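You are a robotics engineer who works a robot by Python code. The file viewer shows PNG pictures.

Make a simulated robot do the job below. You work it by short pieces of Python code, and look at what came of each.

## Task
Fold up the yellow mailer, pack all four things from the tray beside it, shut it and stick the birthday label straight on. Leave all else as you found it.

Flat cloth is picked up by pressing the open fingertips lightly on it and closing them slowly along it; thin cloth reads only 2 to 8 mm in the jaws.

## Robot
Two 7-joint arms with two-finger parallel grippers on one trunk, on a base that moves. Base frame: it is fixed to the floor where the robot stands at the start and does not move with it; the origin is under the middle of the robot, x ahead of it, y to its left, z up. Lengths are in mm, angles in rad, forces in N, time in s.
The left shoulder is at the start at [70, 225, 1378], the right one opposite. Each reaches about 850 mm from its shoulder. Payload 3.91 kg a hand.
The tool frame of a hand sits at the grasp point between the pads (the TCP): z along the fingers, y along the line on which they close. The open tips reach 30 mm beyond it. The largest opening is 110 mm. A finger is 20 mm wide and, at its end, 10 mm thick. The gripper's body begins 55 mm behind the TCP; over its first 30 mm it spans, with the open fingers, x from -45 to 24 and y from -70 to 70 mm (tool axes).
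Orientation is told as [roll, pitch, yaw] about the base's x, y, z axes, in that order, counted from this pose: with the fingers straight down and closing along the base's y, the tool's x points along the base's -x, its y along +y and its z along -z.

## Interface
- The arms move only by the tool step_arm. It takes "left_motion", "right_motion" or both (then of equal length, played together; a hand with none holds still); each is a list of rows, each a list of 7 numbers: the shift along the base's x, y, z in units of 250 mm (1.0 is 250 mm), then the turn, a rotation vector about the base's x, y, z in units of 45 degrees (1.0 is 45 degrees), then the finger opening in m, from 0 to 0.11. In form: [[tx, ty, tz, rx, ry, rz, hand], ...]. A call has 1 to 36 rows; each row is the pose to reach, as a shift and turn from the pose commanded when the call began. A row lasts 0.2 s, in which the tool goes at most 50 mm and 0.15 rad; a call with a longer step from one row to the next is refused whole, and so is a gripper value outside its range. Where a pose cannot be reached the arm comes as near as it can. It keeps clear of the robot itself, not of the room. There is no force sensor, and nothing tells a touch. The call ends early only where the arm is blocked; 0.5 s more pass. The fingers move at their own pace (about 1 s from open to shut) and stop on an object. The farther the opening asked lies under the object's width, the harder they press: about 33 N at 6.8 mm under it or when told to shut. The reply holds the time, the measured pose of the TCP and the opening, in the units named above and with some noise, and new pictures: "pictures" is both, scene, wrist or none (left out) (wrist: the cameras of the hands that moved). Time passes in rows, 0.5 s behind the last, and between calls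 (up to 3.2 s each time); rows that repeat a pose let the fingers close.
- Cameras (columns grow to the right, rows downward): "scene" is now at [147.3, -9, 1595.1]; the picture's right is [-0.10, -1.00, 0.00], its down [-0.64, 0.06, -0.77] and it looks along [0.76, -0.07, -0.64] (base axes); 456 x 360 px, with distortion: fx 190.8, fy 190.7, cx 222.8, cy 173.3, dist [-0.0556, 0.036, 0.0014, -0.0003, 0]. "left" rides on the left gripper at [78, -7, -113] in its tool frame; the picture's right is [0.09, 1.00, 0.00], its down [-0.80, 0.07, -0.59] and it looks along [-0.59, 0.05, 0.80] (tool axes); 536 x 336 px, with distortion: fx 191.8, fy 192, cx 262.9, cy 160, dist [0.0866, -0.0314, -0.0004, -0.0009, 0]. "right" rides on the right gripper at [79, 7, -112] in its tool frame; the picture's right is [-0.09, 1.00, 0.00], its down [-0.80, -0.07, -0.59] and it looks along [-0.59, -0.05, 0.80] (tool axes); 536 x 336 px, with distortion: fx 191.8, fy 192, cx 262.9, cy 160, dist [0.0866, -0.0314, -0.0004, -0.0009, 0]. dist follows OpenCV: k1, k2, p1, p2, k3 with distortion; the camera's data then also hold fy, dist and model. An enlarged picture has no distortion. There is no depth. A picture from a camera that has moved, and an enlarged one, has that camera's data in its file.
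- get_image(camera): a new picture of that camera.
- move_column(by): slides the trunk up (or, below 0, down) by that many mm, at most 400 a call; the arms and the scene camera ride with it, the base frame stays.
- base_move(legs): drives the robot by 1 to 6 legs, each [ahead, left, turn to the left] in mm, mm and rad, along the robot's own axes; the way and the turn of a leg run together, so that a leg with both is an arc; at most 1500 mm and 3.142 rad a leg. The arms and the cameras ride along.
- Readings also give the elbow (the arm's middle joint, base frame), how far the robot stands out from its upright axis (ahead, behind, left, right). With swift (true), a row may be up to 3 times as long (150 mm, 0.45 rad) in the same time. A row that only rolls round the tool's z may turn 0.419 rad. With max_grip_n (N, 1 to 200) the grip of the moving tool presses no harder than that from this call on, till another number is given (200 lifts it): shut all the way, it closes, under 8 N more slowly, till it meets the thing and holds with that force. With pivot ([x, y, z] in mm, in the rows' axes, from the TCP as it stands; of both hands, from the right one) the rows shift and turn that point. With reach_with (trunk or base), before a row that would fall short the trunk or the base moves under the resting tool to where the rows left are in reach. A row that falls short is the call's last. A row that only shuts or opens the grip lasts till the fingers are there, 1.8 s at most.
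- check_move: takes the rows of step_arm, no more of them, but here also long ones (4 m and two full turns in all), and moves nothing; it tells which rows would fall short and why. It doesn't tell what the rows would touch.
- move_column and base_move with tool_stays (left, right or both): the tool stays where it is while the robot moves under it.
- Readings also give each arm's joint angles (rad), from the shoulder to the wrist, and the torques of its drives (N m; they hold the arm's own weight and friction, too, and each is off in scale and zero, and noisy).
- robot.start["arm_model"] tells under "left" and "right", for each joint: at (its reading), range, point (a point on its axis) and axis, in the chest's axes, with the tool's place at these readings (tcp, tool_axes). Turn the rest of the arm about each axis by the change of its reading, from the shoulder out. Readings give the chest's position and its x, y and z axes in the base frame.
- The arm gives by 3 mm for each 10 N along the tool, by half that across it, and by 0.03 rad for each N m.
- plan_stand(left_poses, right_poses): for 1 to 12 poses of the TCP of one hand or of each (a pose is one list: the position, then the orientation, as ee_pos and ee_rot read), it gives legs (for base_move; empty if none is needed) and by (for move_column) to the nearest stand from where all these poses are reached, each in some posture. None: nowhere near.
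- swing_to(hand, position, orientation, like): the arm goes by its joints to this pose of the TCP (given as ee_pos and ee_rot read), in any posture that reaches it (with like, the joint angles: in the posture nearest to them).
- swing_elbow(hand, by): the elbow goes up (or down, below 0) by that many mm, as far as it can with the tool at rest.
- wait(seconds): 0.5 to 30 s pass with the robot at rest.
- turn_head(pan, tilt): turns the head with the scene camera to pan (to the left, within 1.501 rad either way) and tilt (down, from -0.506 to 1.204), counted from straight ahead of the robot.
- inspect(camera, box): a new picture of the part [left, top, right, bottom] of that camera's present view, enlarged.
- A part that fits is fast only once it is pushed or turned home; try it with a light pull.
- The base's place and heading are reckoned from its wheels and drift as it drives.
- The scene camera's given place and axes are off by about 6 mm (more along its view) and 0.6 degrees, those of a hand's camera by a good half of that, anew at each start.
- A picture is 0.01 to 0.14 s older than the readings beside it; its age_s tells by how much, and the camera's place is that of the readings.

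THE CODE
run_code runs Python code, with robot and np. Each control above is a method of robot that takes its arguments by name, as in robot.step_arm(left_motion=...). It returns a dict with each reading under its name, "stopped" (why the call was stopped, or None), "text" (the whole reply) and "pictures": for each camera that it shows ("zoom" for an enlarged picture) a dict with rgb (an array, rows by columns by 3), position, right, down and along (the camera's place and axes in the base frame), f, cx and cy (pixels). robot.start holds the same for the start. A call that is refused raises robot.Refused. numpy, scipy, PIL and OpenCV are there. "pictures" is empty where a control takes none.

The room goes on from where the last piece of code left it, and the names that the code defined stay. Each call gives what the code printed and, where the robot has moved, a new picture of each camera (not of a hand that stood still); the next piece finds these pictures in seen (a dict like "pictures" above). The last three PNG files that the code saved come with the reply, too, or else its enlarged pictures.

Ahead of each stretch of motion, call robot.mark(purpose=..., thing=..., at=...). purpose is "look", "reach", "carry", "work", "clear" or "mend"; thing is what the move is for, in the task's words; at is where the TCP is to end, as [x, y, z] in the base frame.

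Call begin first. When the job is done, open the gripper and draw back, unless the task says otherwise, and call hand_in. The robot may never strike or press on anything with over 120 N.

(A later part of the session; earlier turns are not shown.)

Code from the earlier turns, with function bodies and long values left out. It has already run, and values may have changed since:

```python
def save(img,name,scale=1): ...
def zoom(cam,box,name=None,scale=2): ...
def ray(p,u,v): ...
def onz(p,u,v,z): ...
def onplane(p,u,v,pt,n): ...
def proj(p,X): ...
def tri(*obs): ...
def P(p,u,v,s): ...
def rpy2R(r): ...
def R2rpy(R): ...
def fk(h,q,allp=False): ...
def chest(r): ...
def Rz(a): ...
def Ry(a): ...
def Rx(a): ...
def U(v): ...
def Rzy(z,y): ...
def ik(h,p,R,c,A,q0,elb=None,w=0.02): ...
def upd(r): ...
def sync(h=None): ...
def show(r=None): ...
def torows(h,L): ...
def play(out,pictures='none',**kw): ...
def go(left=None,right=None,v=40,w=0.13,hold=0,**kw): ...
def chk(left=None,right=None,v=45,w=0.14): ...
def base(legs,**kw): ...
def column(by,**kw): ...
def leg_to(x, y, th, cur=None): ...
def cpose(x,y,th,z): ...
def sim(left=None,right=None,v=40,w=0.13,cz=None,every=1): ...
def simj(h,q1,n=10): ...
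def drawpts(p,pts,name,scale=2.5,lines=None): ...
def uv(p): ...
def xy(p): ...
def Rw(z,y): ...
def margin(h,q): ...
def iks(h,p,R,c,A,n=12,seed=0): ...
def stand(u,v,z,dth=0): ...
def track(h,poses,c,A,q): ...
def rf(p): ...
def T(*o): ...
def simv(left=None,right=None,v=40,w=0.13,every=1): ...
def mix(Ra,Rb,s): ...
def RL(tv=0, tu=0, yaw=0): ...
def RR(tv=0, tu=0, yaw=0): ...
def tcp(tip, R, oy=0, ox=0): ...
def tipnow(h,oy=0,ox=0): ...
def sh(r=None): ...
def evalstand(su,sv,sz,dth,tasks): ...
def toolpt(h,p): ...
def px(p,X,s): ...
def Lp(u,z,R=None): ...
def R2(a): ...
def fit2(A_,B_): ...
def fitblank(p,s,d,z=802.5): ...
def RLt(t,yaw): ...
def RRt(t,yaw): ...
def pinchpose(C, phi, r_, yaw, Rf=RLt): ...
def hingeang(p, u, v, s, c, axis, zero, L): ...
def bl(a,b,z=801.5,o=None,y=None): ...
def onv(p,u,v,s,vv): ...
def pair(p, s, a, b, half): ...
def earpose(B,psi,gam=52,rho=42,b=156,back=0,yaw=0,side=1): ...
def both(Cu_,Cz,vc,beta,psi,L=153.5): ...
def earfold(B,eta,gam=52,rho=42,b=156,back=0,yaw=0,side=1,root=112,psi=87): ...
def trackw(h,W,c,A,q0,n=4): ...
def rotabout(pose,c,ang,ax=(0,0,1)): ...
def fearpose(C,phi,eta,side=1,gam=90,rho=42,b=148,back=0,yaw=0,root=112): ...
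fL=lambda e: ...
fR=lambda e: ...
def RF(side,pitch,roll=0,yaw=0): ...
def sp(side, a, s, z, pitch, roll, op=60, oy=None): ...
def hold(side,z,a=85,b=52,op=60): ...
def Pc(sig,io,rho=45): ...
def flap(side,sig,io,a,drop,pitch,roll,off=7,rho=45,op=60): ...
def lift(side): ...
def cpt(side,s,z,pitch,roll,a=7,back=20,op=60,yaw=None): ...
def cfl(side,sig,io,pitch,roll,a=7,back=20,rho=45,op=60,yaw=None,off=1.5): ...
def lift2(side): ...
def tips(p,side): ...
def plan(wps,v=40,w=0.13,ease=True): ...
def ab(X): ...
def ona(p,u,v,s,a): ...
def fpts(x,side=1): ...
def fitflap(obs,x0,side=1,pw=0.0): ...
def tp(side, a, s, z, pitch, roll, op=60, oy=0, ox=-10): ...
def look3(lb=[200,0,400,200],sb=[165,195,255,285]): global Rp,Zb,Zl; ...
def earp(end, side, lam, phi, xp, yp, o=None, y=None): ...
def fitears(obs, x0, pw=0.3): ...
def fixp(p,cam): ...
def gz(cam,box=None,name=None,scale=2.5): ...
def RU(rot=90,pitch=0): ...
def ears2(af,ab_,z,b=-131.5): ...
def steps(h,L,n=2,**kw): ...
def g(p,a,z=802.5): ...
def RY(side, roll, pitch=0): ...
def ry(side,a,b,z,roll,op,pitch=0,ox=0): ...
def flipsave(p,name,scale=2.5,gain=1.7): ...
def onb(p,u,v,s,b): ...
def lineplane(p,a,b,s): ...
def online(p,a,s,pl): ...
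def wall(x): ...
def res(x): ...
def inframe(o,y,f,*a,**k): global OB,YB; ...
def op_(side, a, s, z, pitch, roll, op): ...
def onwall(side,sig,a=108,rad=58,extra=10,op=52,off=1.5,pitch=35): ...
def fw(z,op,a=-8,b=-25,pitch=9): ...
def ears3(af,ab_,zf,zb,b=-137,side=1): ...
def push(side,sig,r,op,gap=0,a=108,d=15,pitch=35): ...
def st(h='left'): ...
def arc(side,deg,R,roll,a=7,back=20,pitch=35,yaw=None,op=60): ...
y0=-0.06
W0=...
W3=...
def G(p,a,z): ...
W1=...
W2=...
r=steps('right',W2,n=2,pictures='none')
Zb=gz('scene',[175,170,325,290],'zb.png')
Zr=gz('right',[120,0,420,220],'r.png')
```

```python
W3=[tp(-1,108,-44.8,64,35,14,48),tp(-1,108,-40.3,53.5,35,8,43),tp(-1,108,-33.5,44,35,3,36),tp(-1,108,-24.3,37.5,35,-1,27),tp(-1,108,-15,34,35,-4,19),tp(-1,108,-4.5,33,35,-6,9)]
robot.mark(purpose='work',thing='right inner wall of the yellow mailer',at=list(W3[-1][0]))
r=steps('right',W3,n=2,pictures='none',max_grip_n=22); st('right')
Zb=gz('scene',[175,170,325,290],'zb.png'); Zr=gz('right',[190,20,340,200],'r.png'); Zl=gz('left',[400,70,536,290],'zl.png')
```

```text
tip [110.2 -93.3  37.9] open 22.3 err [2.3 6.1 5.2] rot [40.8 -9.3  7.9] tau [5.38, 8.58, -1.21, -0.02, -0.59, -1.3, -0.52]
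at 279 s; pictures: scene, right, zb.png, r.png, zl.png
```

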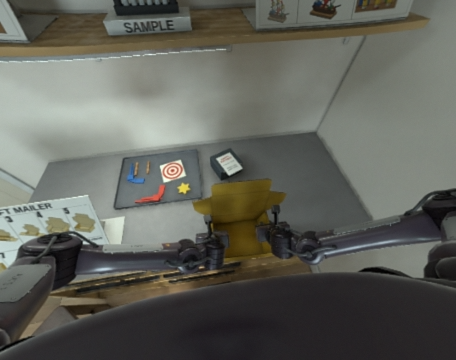

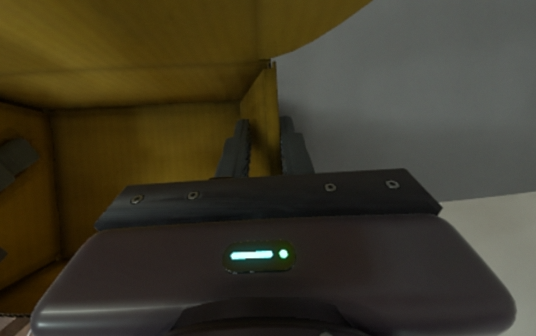

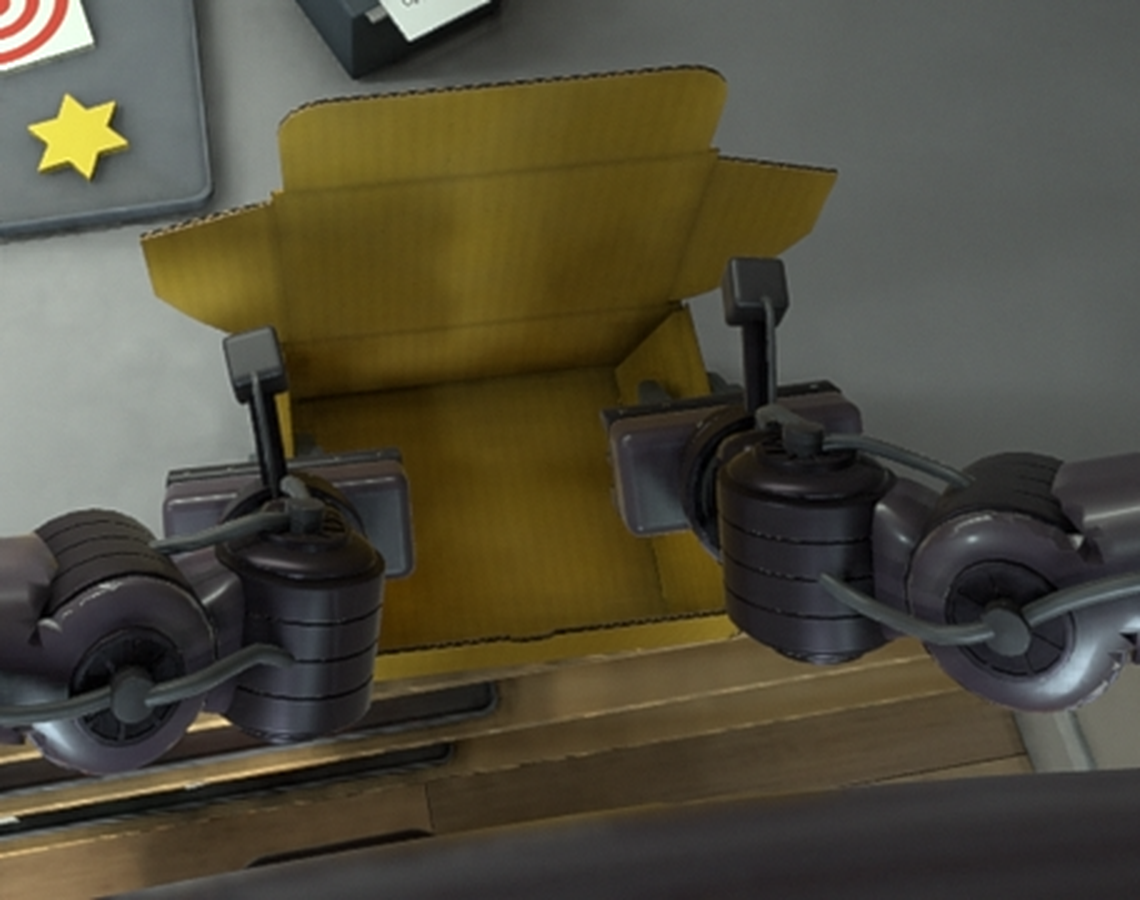

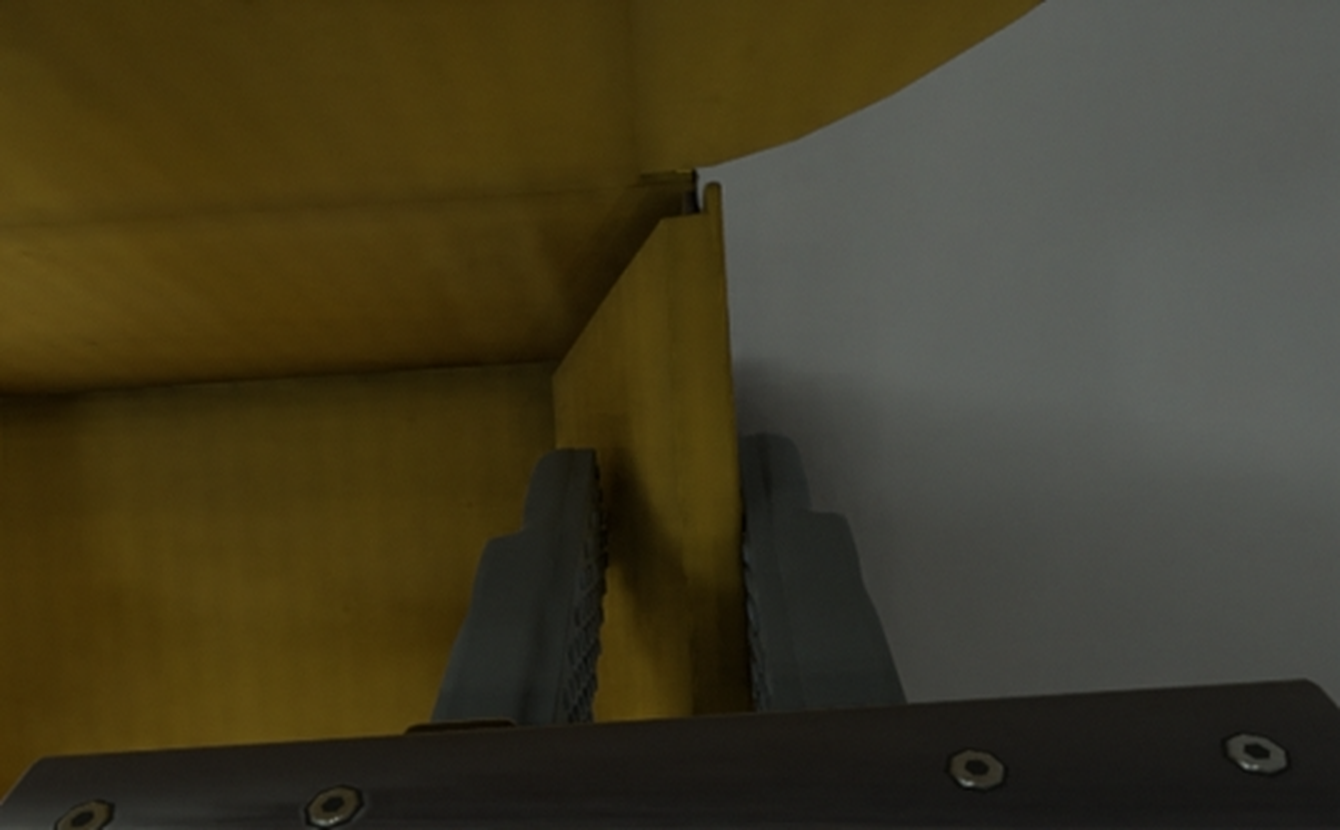

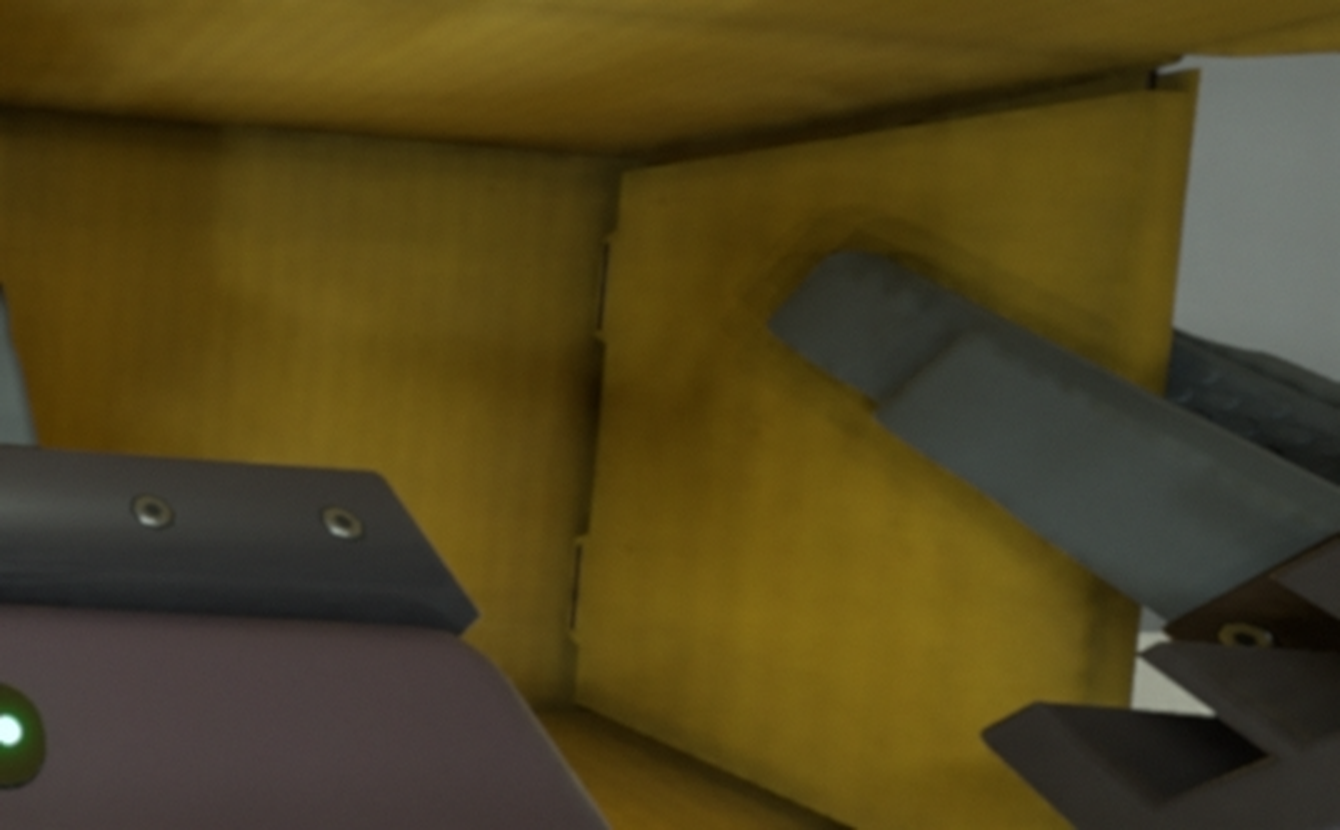

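```python
r=steps('right',[tp(-1,109,-2,39.5,35,-5,0),tp(-1,108,1,38.5,35,-6,0)],n=2,pictures='none',max_grip_n=200); st('right')
Zl=gz('left',[400,70,536,290],'zl.png'); Zr=gz('right',[190,20,340,200],'r.png')
```

```text
tip [109.1 -97.6  40.7] open 19.6 err [1.1 4.  2.8] rot [ 48.9 -12.4   5.7] tau [7.73, 6.5, 1.49, 1.98, 0.06, -1.25, -0.85]
at 280 s; pictures: scene, right, zl.png, r.png
```

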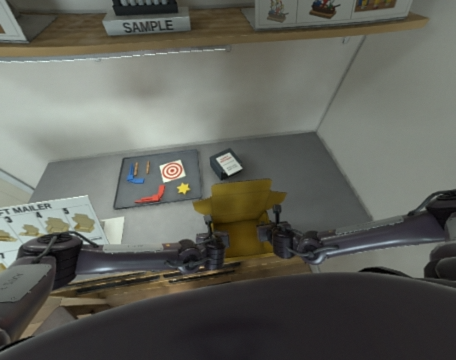

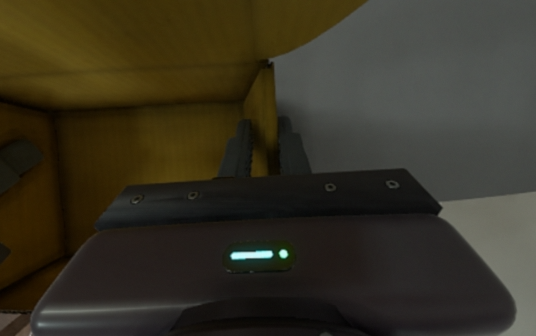

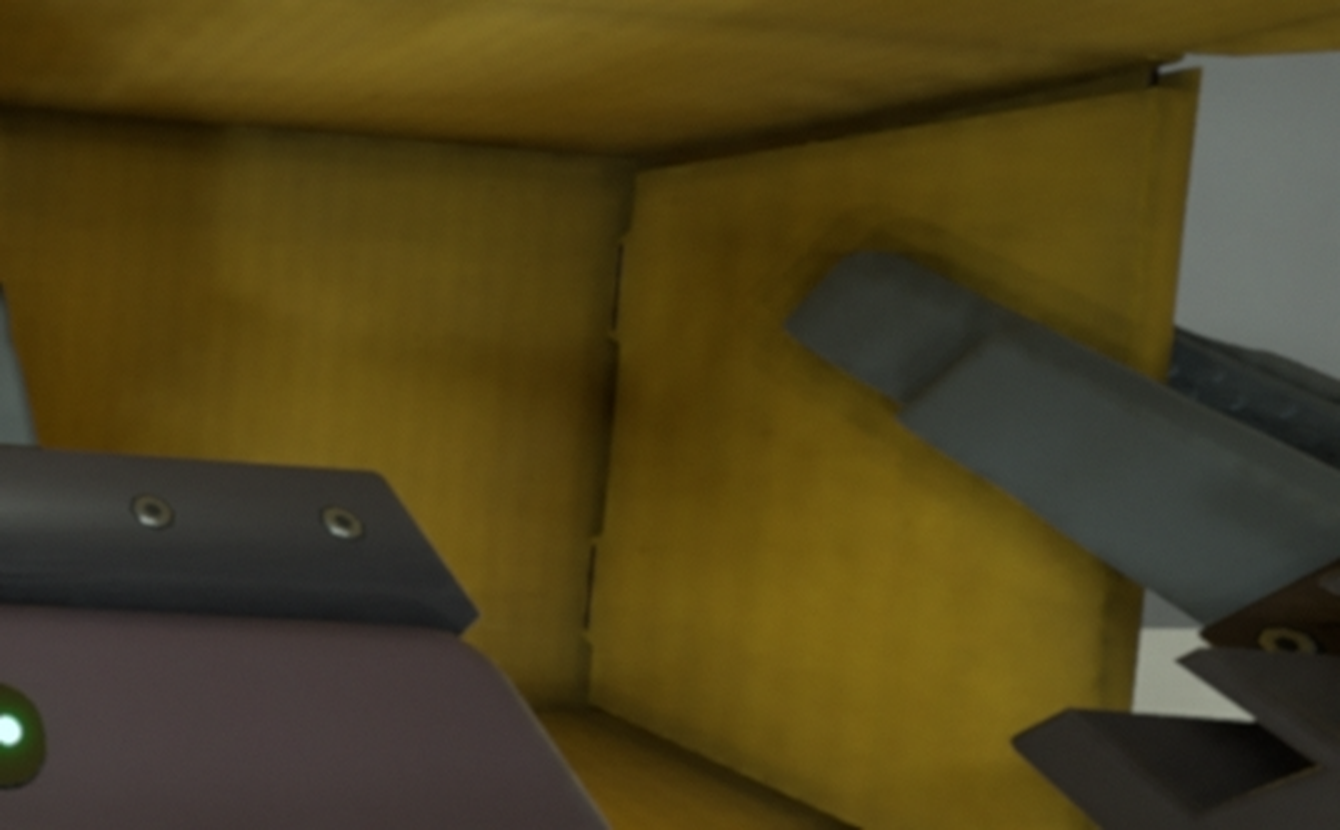

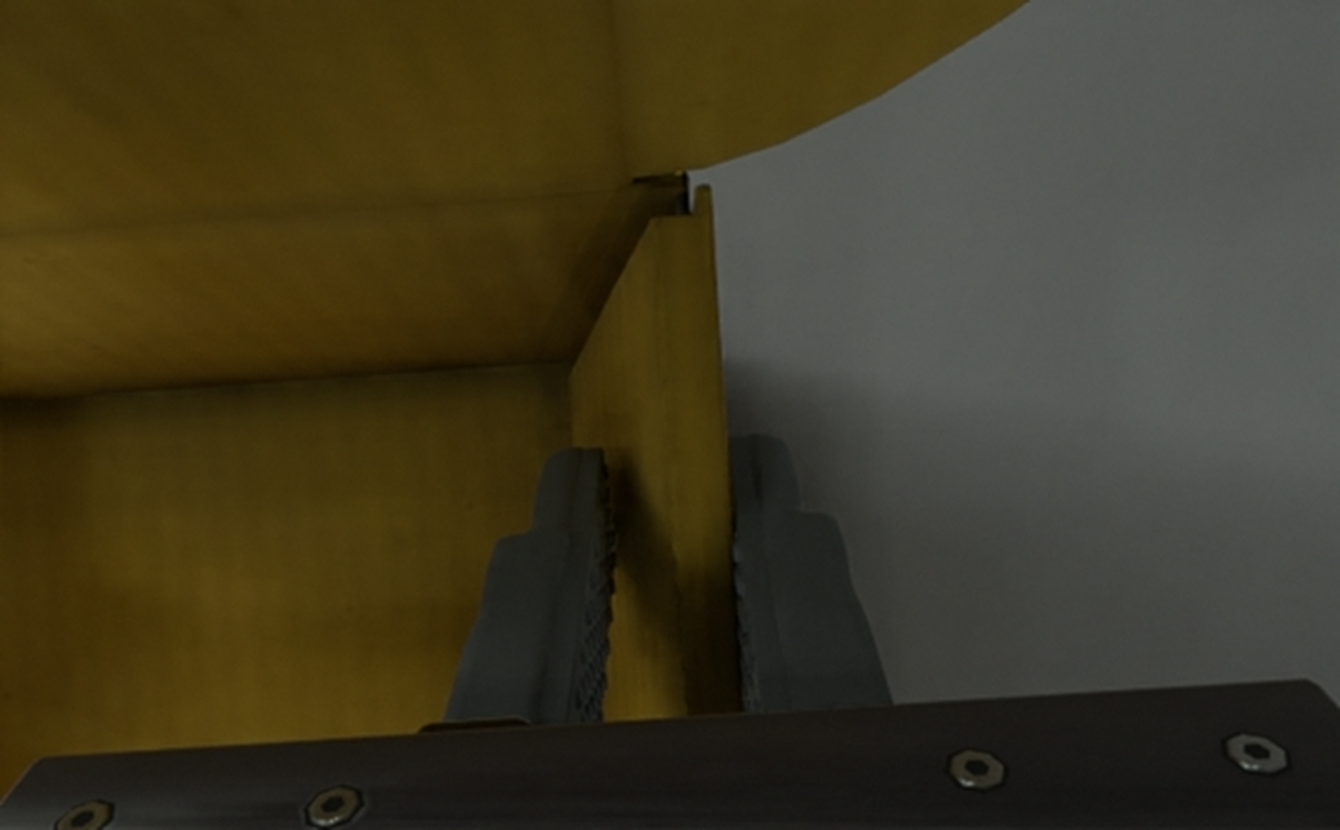

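```python
import time
st('left'); st('right')
a=gz('left',[380,50,536,300],'a.png')
b=gz('scene',[150,100,350,260],'b.png')
c=gz('right',None,'c.png')
```

```text
tip [104.5 102.9  21.4] open 9.2 err [-0.  -0.6 -1.7] rot [-5.3  8.3  0.9] tau [9.47, -2.39, 6.91, 7.02, 0.83, -0.62, -0.09]
tip [109.1 -97.6  40.7] open 19.6 err [1.1 4.  2.8] rot [ 48.9 -12.4   5.7] tau [7.73, 6.5, 1.49, 1.98, 0.06, -1.25, -0.85]
at 280 s; pictures: a.png, b.png, c.png
```

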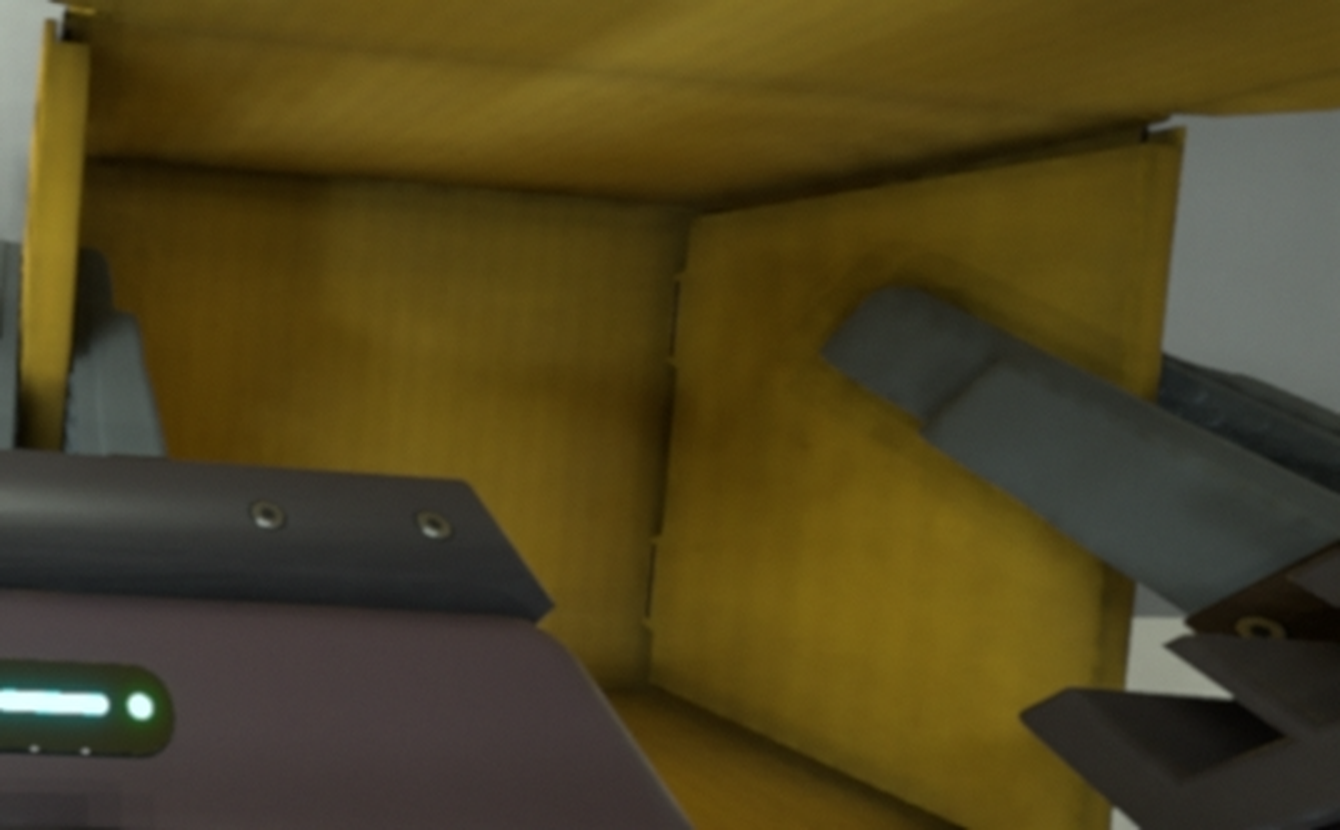

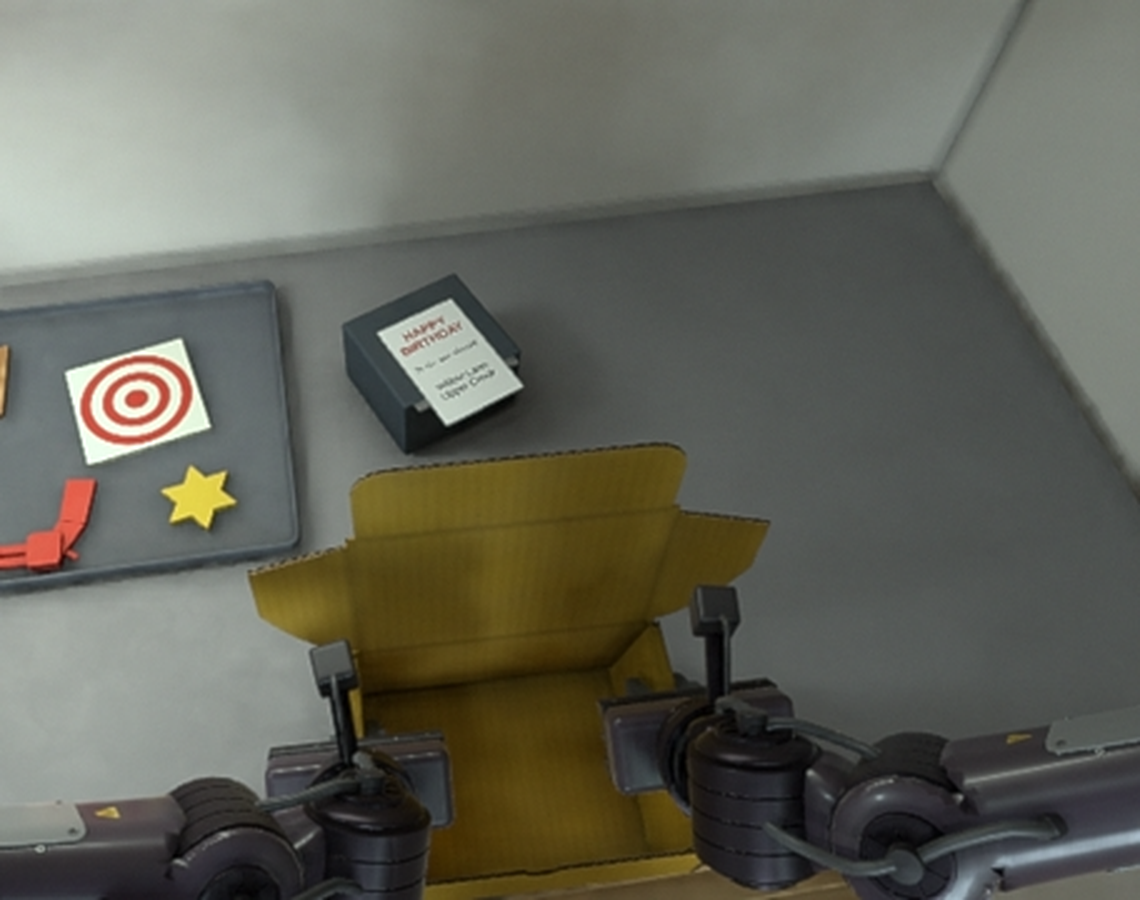

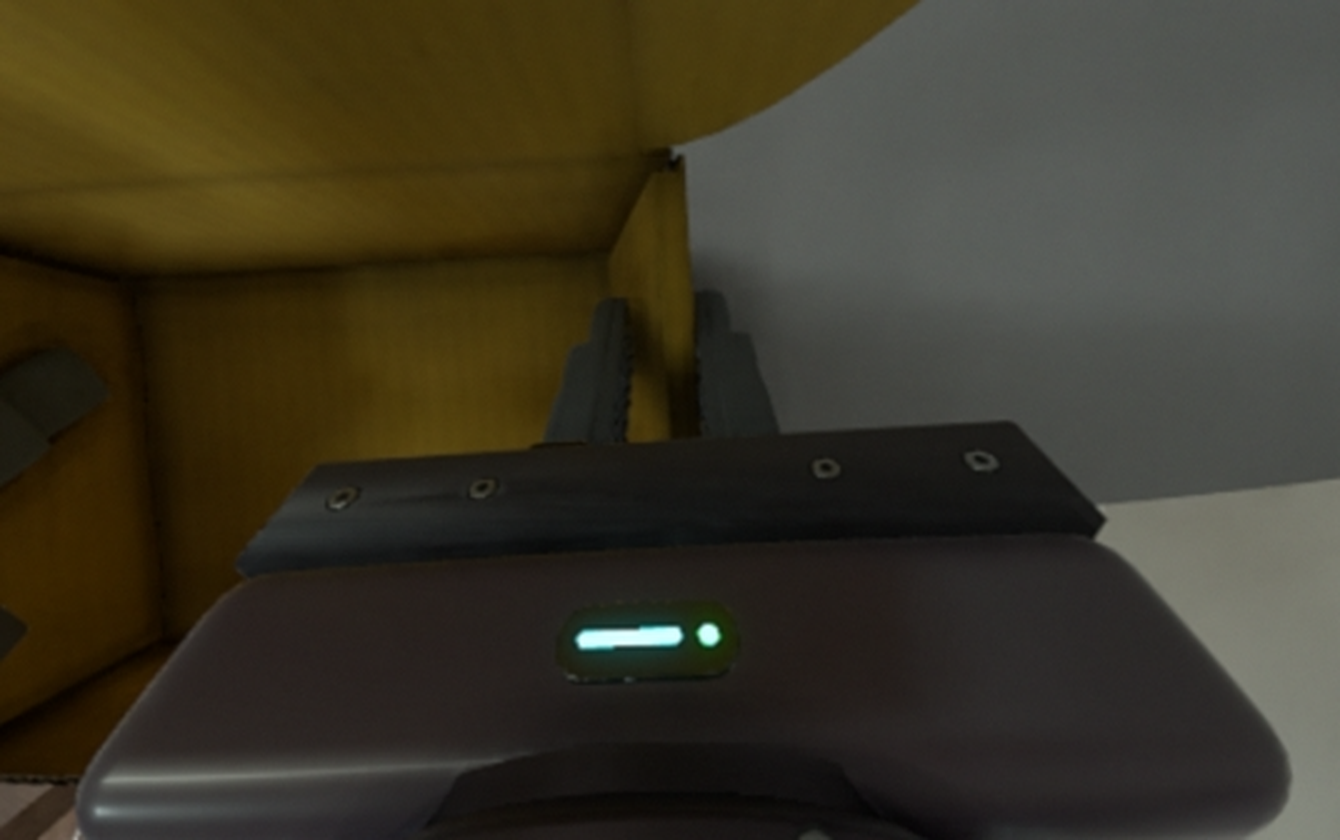

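```python
robot.mark(purpose='work',thing='yellow mailer, right inner wall',at=list(tp(-1,108,-2,42,35,2,0)[0]))
r=steps('right',[tp(-1,108,-2,41,35,-2,0),tp(-1,108,-2,42,35,2,0)],n=2,pictures='none'); sh(r)
st('left'); st('right')
a=gz('left',[380,50,536,300],'a.png')
c=gz('right',None,'c.png')
```

```text
l tcp [1205.6  288.5  854. ] tip [1222.9  287.9  829.5] open 9.1 err [ 0.1  0.6 -0.4] rot err [ 1.9  4.9 -1.8] elb [1089.8  612.6 1177.1]
   q [0.735, 0.394, -1.894, 1.655, 0.049, -1.22, -1.37] tau [9.77, -3.72, 7.01, 7.71, 1.04, 0.03, 0.11]
r tcp [1198.8   67.9  872.8] tip [1216.    68.   848.2] open 9.4 err [ 0.1 -1.  -0.5] rot err [-1.3  0.5  1.9] elb [1013.5 -186.1 1267.6]
   q [0.745, 1.066, -1.967, 1.96, 0.339, -0.878, -1.581] tau [8.92, 4.38, 3.72, 5.69, 0.78, 0.72, 0.02]
t 281.5 chest [ 841.5  286.5 1389.5] out [394.0, 265.0, 393.0, 555.0]
tip [104.7 104.4  22.7] open 9.1 err [ 0.1  0.6 -0.4] rot [ 1.9  4.9 -1.8] tau [9.77, -3.72, 7.01, 7.71, 1.04, 0.03, 0.11]
tip [ 108.1 -106.3   41.7] open 9.4 err [ 0.1 -1.  -0.5] rot [-1.3  0.5  1.9] tau [8.92, 4.38, 3.72, 5.69, 0.78, 0.72, 0.02]
at 281 s; pictures: scene, right, a.png, c.png
```

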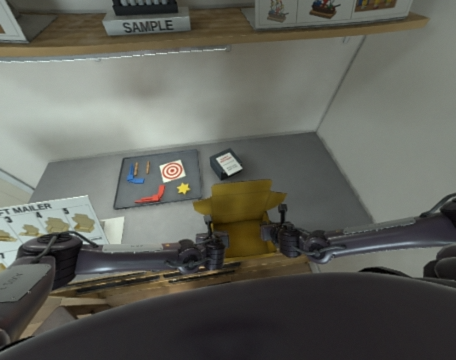

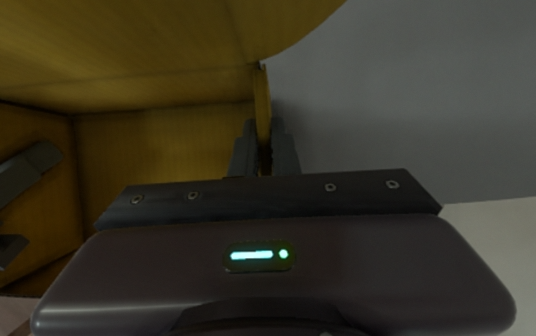

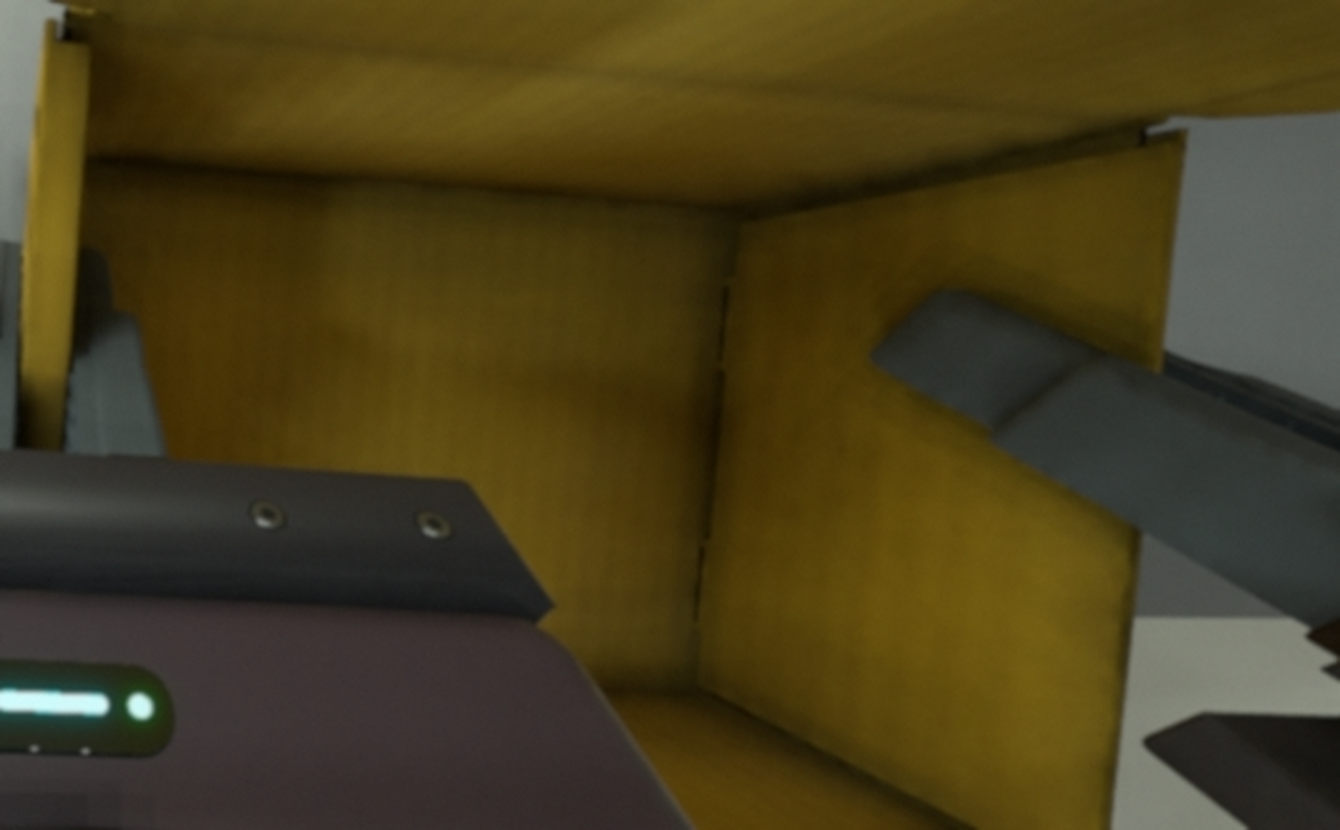

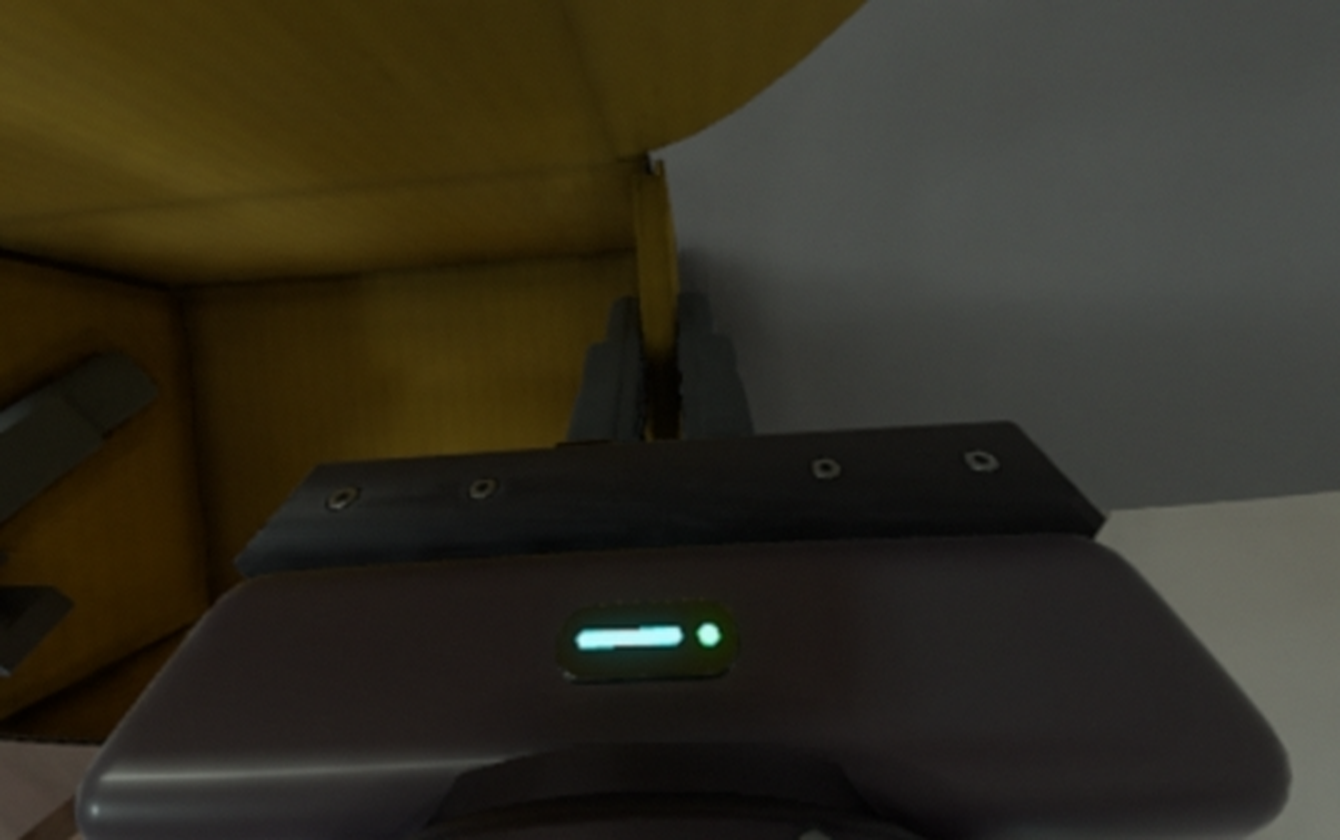

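```python
a=gz('left',[435,105,490,205],'a.png',2.5)
c=gz('right',[45,105,115,255],'c.png',2.5)
from PIL import Image
def enh(n,gm=0.6):
    im=np.array(Image.open(n)).astype(float)/255; im=im/np.percentile(im,99.5); Image.fromarray((np.clip(im,0,1)**gm*255).astype('uint8')).save(n)
enh('a.png',0.8); enh('c.png',0.8)
```

```text
at 281 s; pictures: a.png, c.png
```

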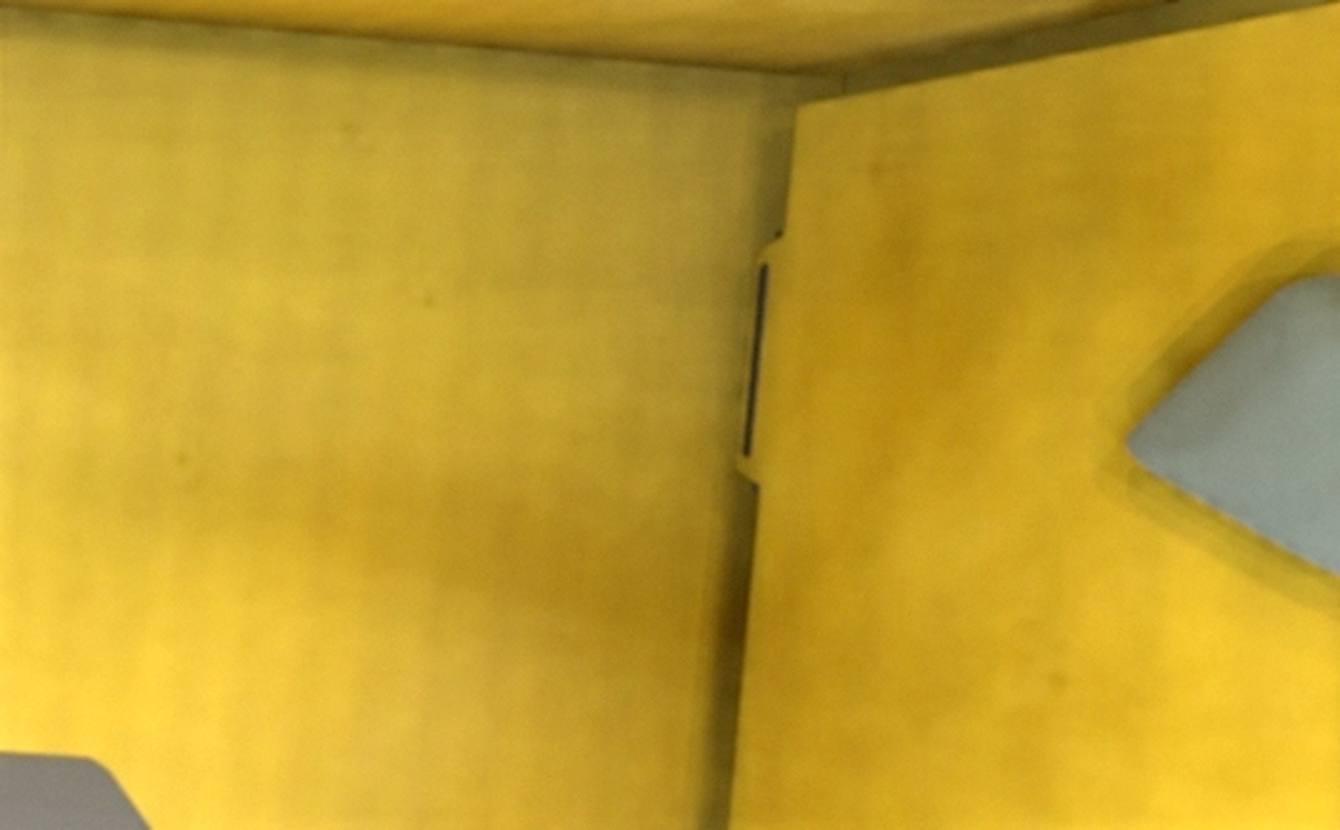

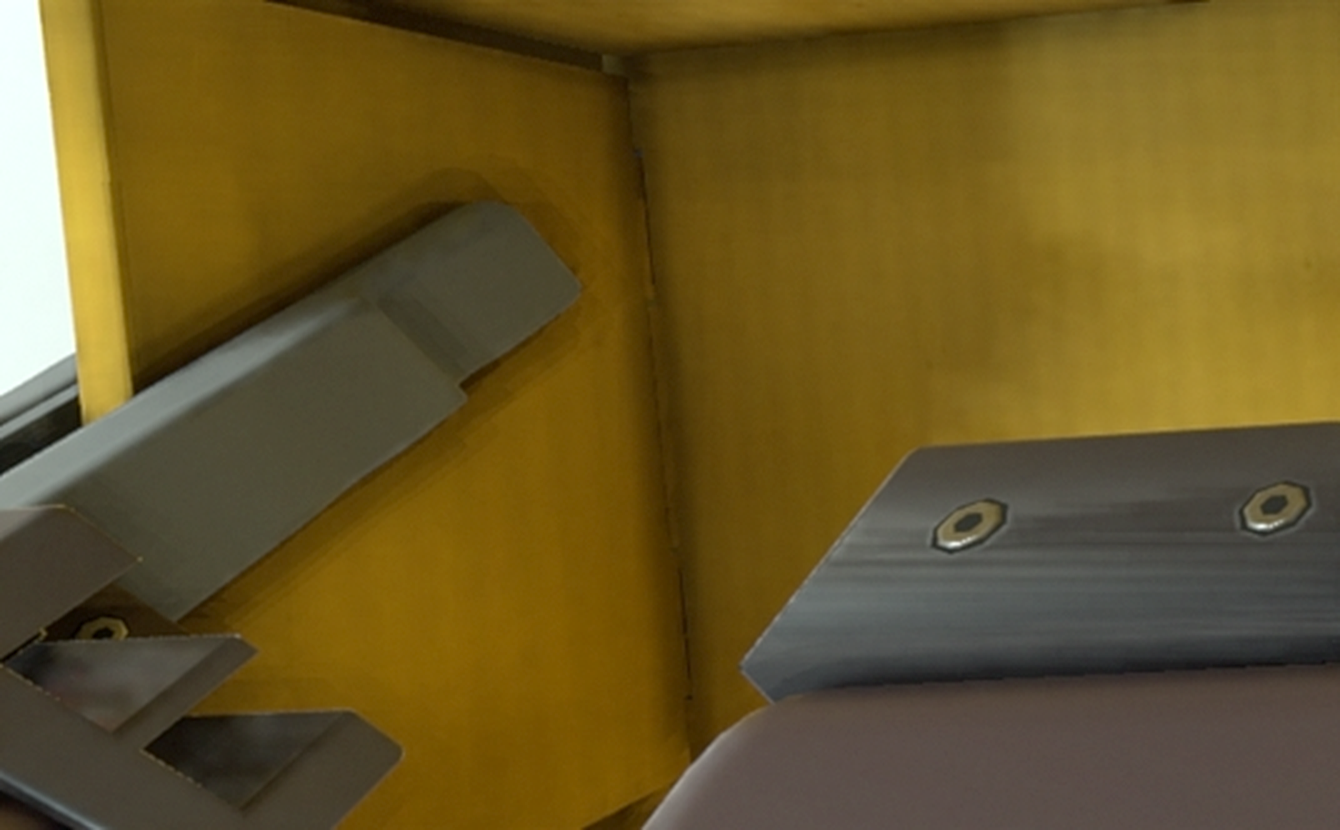

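```python
robot.mark(purpose='work',thing='yellow mailer, right inner wall',at=list(tp(-1,109,-0.5,10,35,-5,0)[0]))
r=steps('right',[tp(-1,108,-1,38,35,-1,0),tp(-1,109,-0.5,26,35,-4,0),tp(-1,109,-0.5,17,35,-5,0),tp(-1,109,-0.5,10,35,-5,0)],n=2,pictures='none',max_grip_n=14); sh(r)
st('left'); st('right')
a=gz('left',[420,105,500,235],'a.png',2.5); enh('a.png',0.8)
```

```text
l tcp [1205.1  289.6  853.2] tip [1222.4  289.1  828.7] open 9.2 err [-0.4  1.8 -1.2] rot err [1.9 4.9 0.2] elb [1088.2  615.3 1176. ]
   q [0.733, 0.396, -1.89, 1.651, 0.045, -1.215, -1.37] tau [9.03, -5.35, 7.19, 8.8, 0.88, 0.51, 0.13]
r tcp [1198.9   69.3  850.7] tip [1215.7   67.   825.9] open 11.8 err [-0.8 -1.7  9.5] rot err [24.1 14.4  3.1] elb [1025.2 -171.3 1247.3]
   q [0.721, 0.974, -1.946, 1.873, 0.293, -0.963, -1.583] tau [1.98, -0.13, -1.67, 4.33, -1.22, 1.92, -0.28]
t 283.4 chest [ 839.   287.1 1389.5] out [394.0, 265.0, 394.0, 539.0]
tip [104.2 105.5  21.9] open 9.2 err [-0.4  1.8 -1.2] rot [1.9 4.9 0.2] tau [9.03, -5.35, 7.19, 8.8, 0.88, 0.51, 0.13]
tip [ 107.8 -106.6   18.9] open 11.8 err [-0.8 -1.7  9.5] rot [24.1 14.4  3.1] tau [1.98, -0.13, -1.67, 4.33, -1.22, 1.92, -0.28]
at 283 s; pictures: scene, right, a.png
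```

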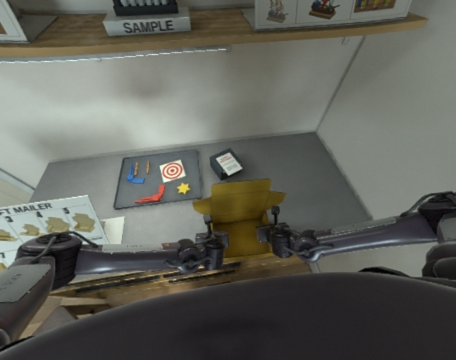

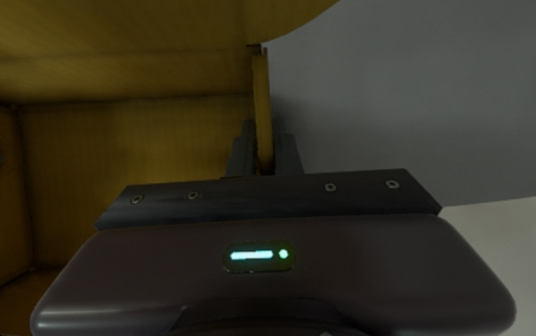

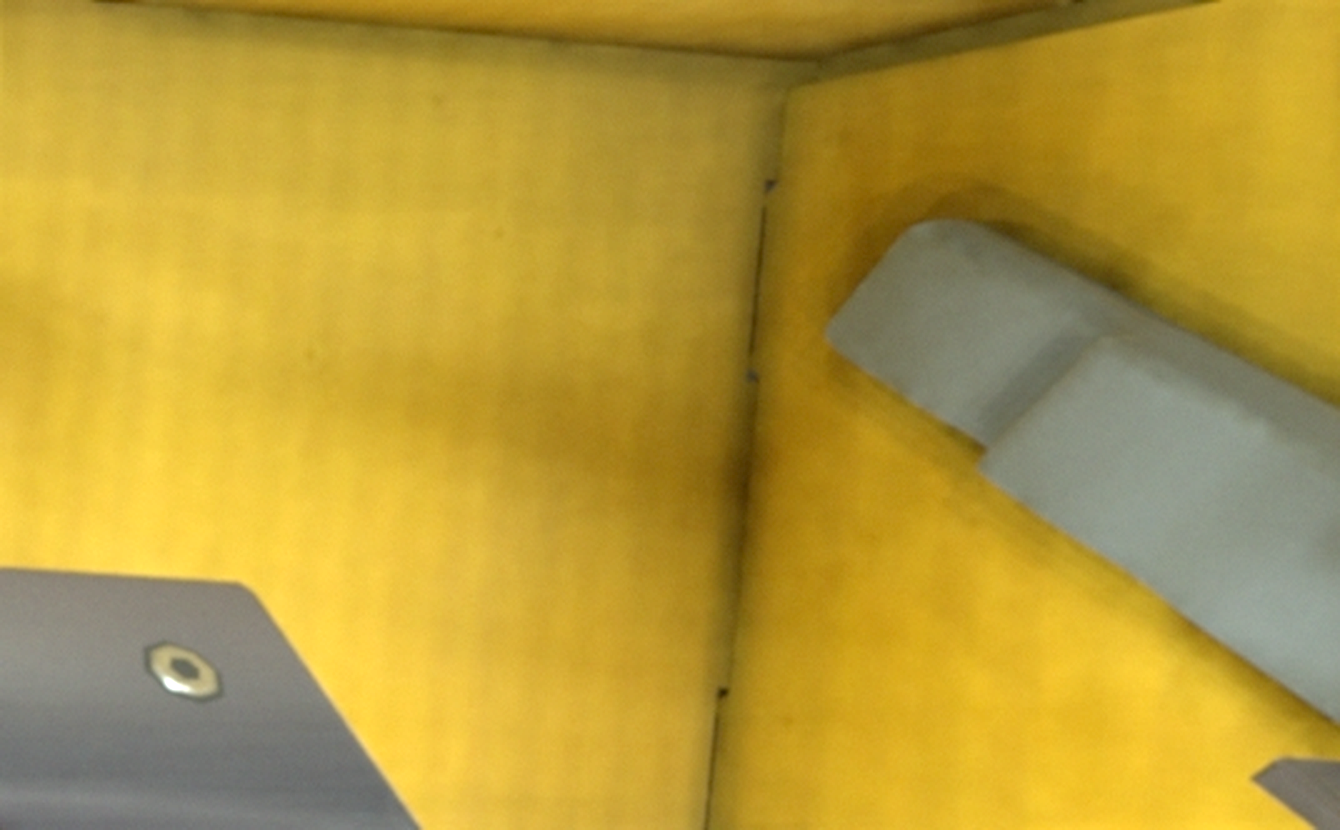

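```python
robot.mark(purpose='clear',thing='yellow mailer, right side wall',at=list(tp(-1,106,-16,24,35,0,30)[0]))
r=steps('right',[tp(-1,107,-16,20,35,-2,30),tp(-1,106,-16,24,35,0,30)],n=2,pictures='none'); sh(r)
st('left'); st('right')
a=gz('left',[420,105,500,235],'a.png',2.5); enh('a.png',0.8)
c=gz('right',None,'c.png')
```

```text
l tcp [1204.9  287.7  853.4] tip [1222.4  287.1  829. ] open 9.1 err [-0.5 -0.1 -1. ] rot err [ 0.1  1.  -3. ] elb [1090.8  615.4 1176.2]
   q [0.742, 0.389, -1.906, 1.655, 0.058, -1.222, -1.368] tau [8.7, -1.52, 6.15, 6.46, 0.57, -0.29, 0.01]
r tcp [1197.    70.6  855.5] tip [1214.1   69.7  830.9] open 29.8 err [0.3 1.5 0.2] rot err [ 0.1  1.9 -0.6] elb [1023.4 -176.7 1253.6]
   q [0.724, 1.009, -1.976, 1.901, 0.367, -0.904, -1.595] tau [8.76, 4.87, 3.27, 4.22, 1.09, 0.32, -0.09]
t 285.3 chest [ 840.8  288.9 1389.9] out [393.0, 265.0, 392.0, 546.0]
tip [104.3 103.5  22.1] open 9.1 err [-0.5 -0.1 -1. ] rot [ 0.1  1.  -3. ] tau [8.7, -1.52, 6.15, 6.46, 0.57, -0.29, 0.01]
tip [106.2 -94.6  24.2] open 29.8 err [0.3 1.5 0.2] rot [ 0.1  1.9 -0.6] tau [8.76, 4.87, 3.27, 4.22, 1.09, 0.32, -0.09]
at 285 s; pictures: scene, right, a.png, c.png
```

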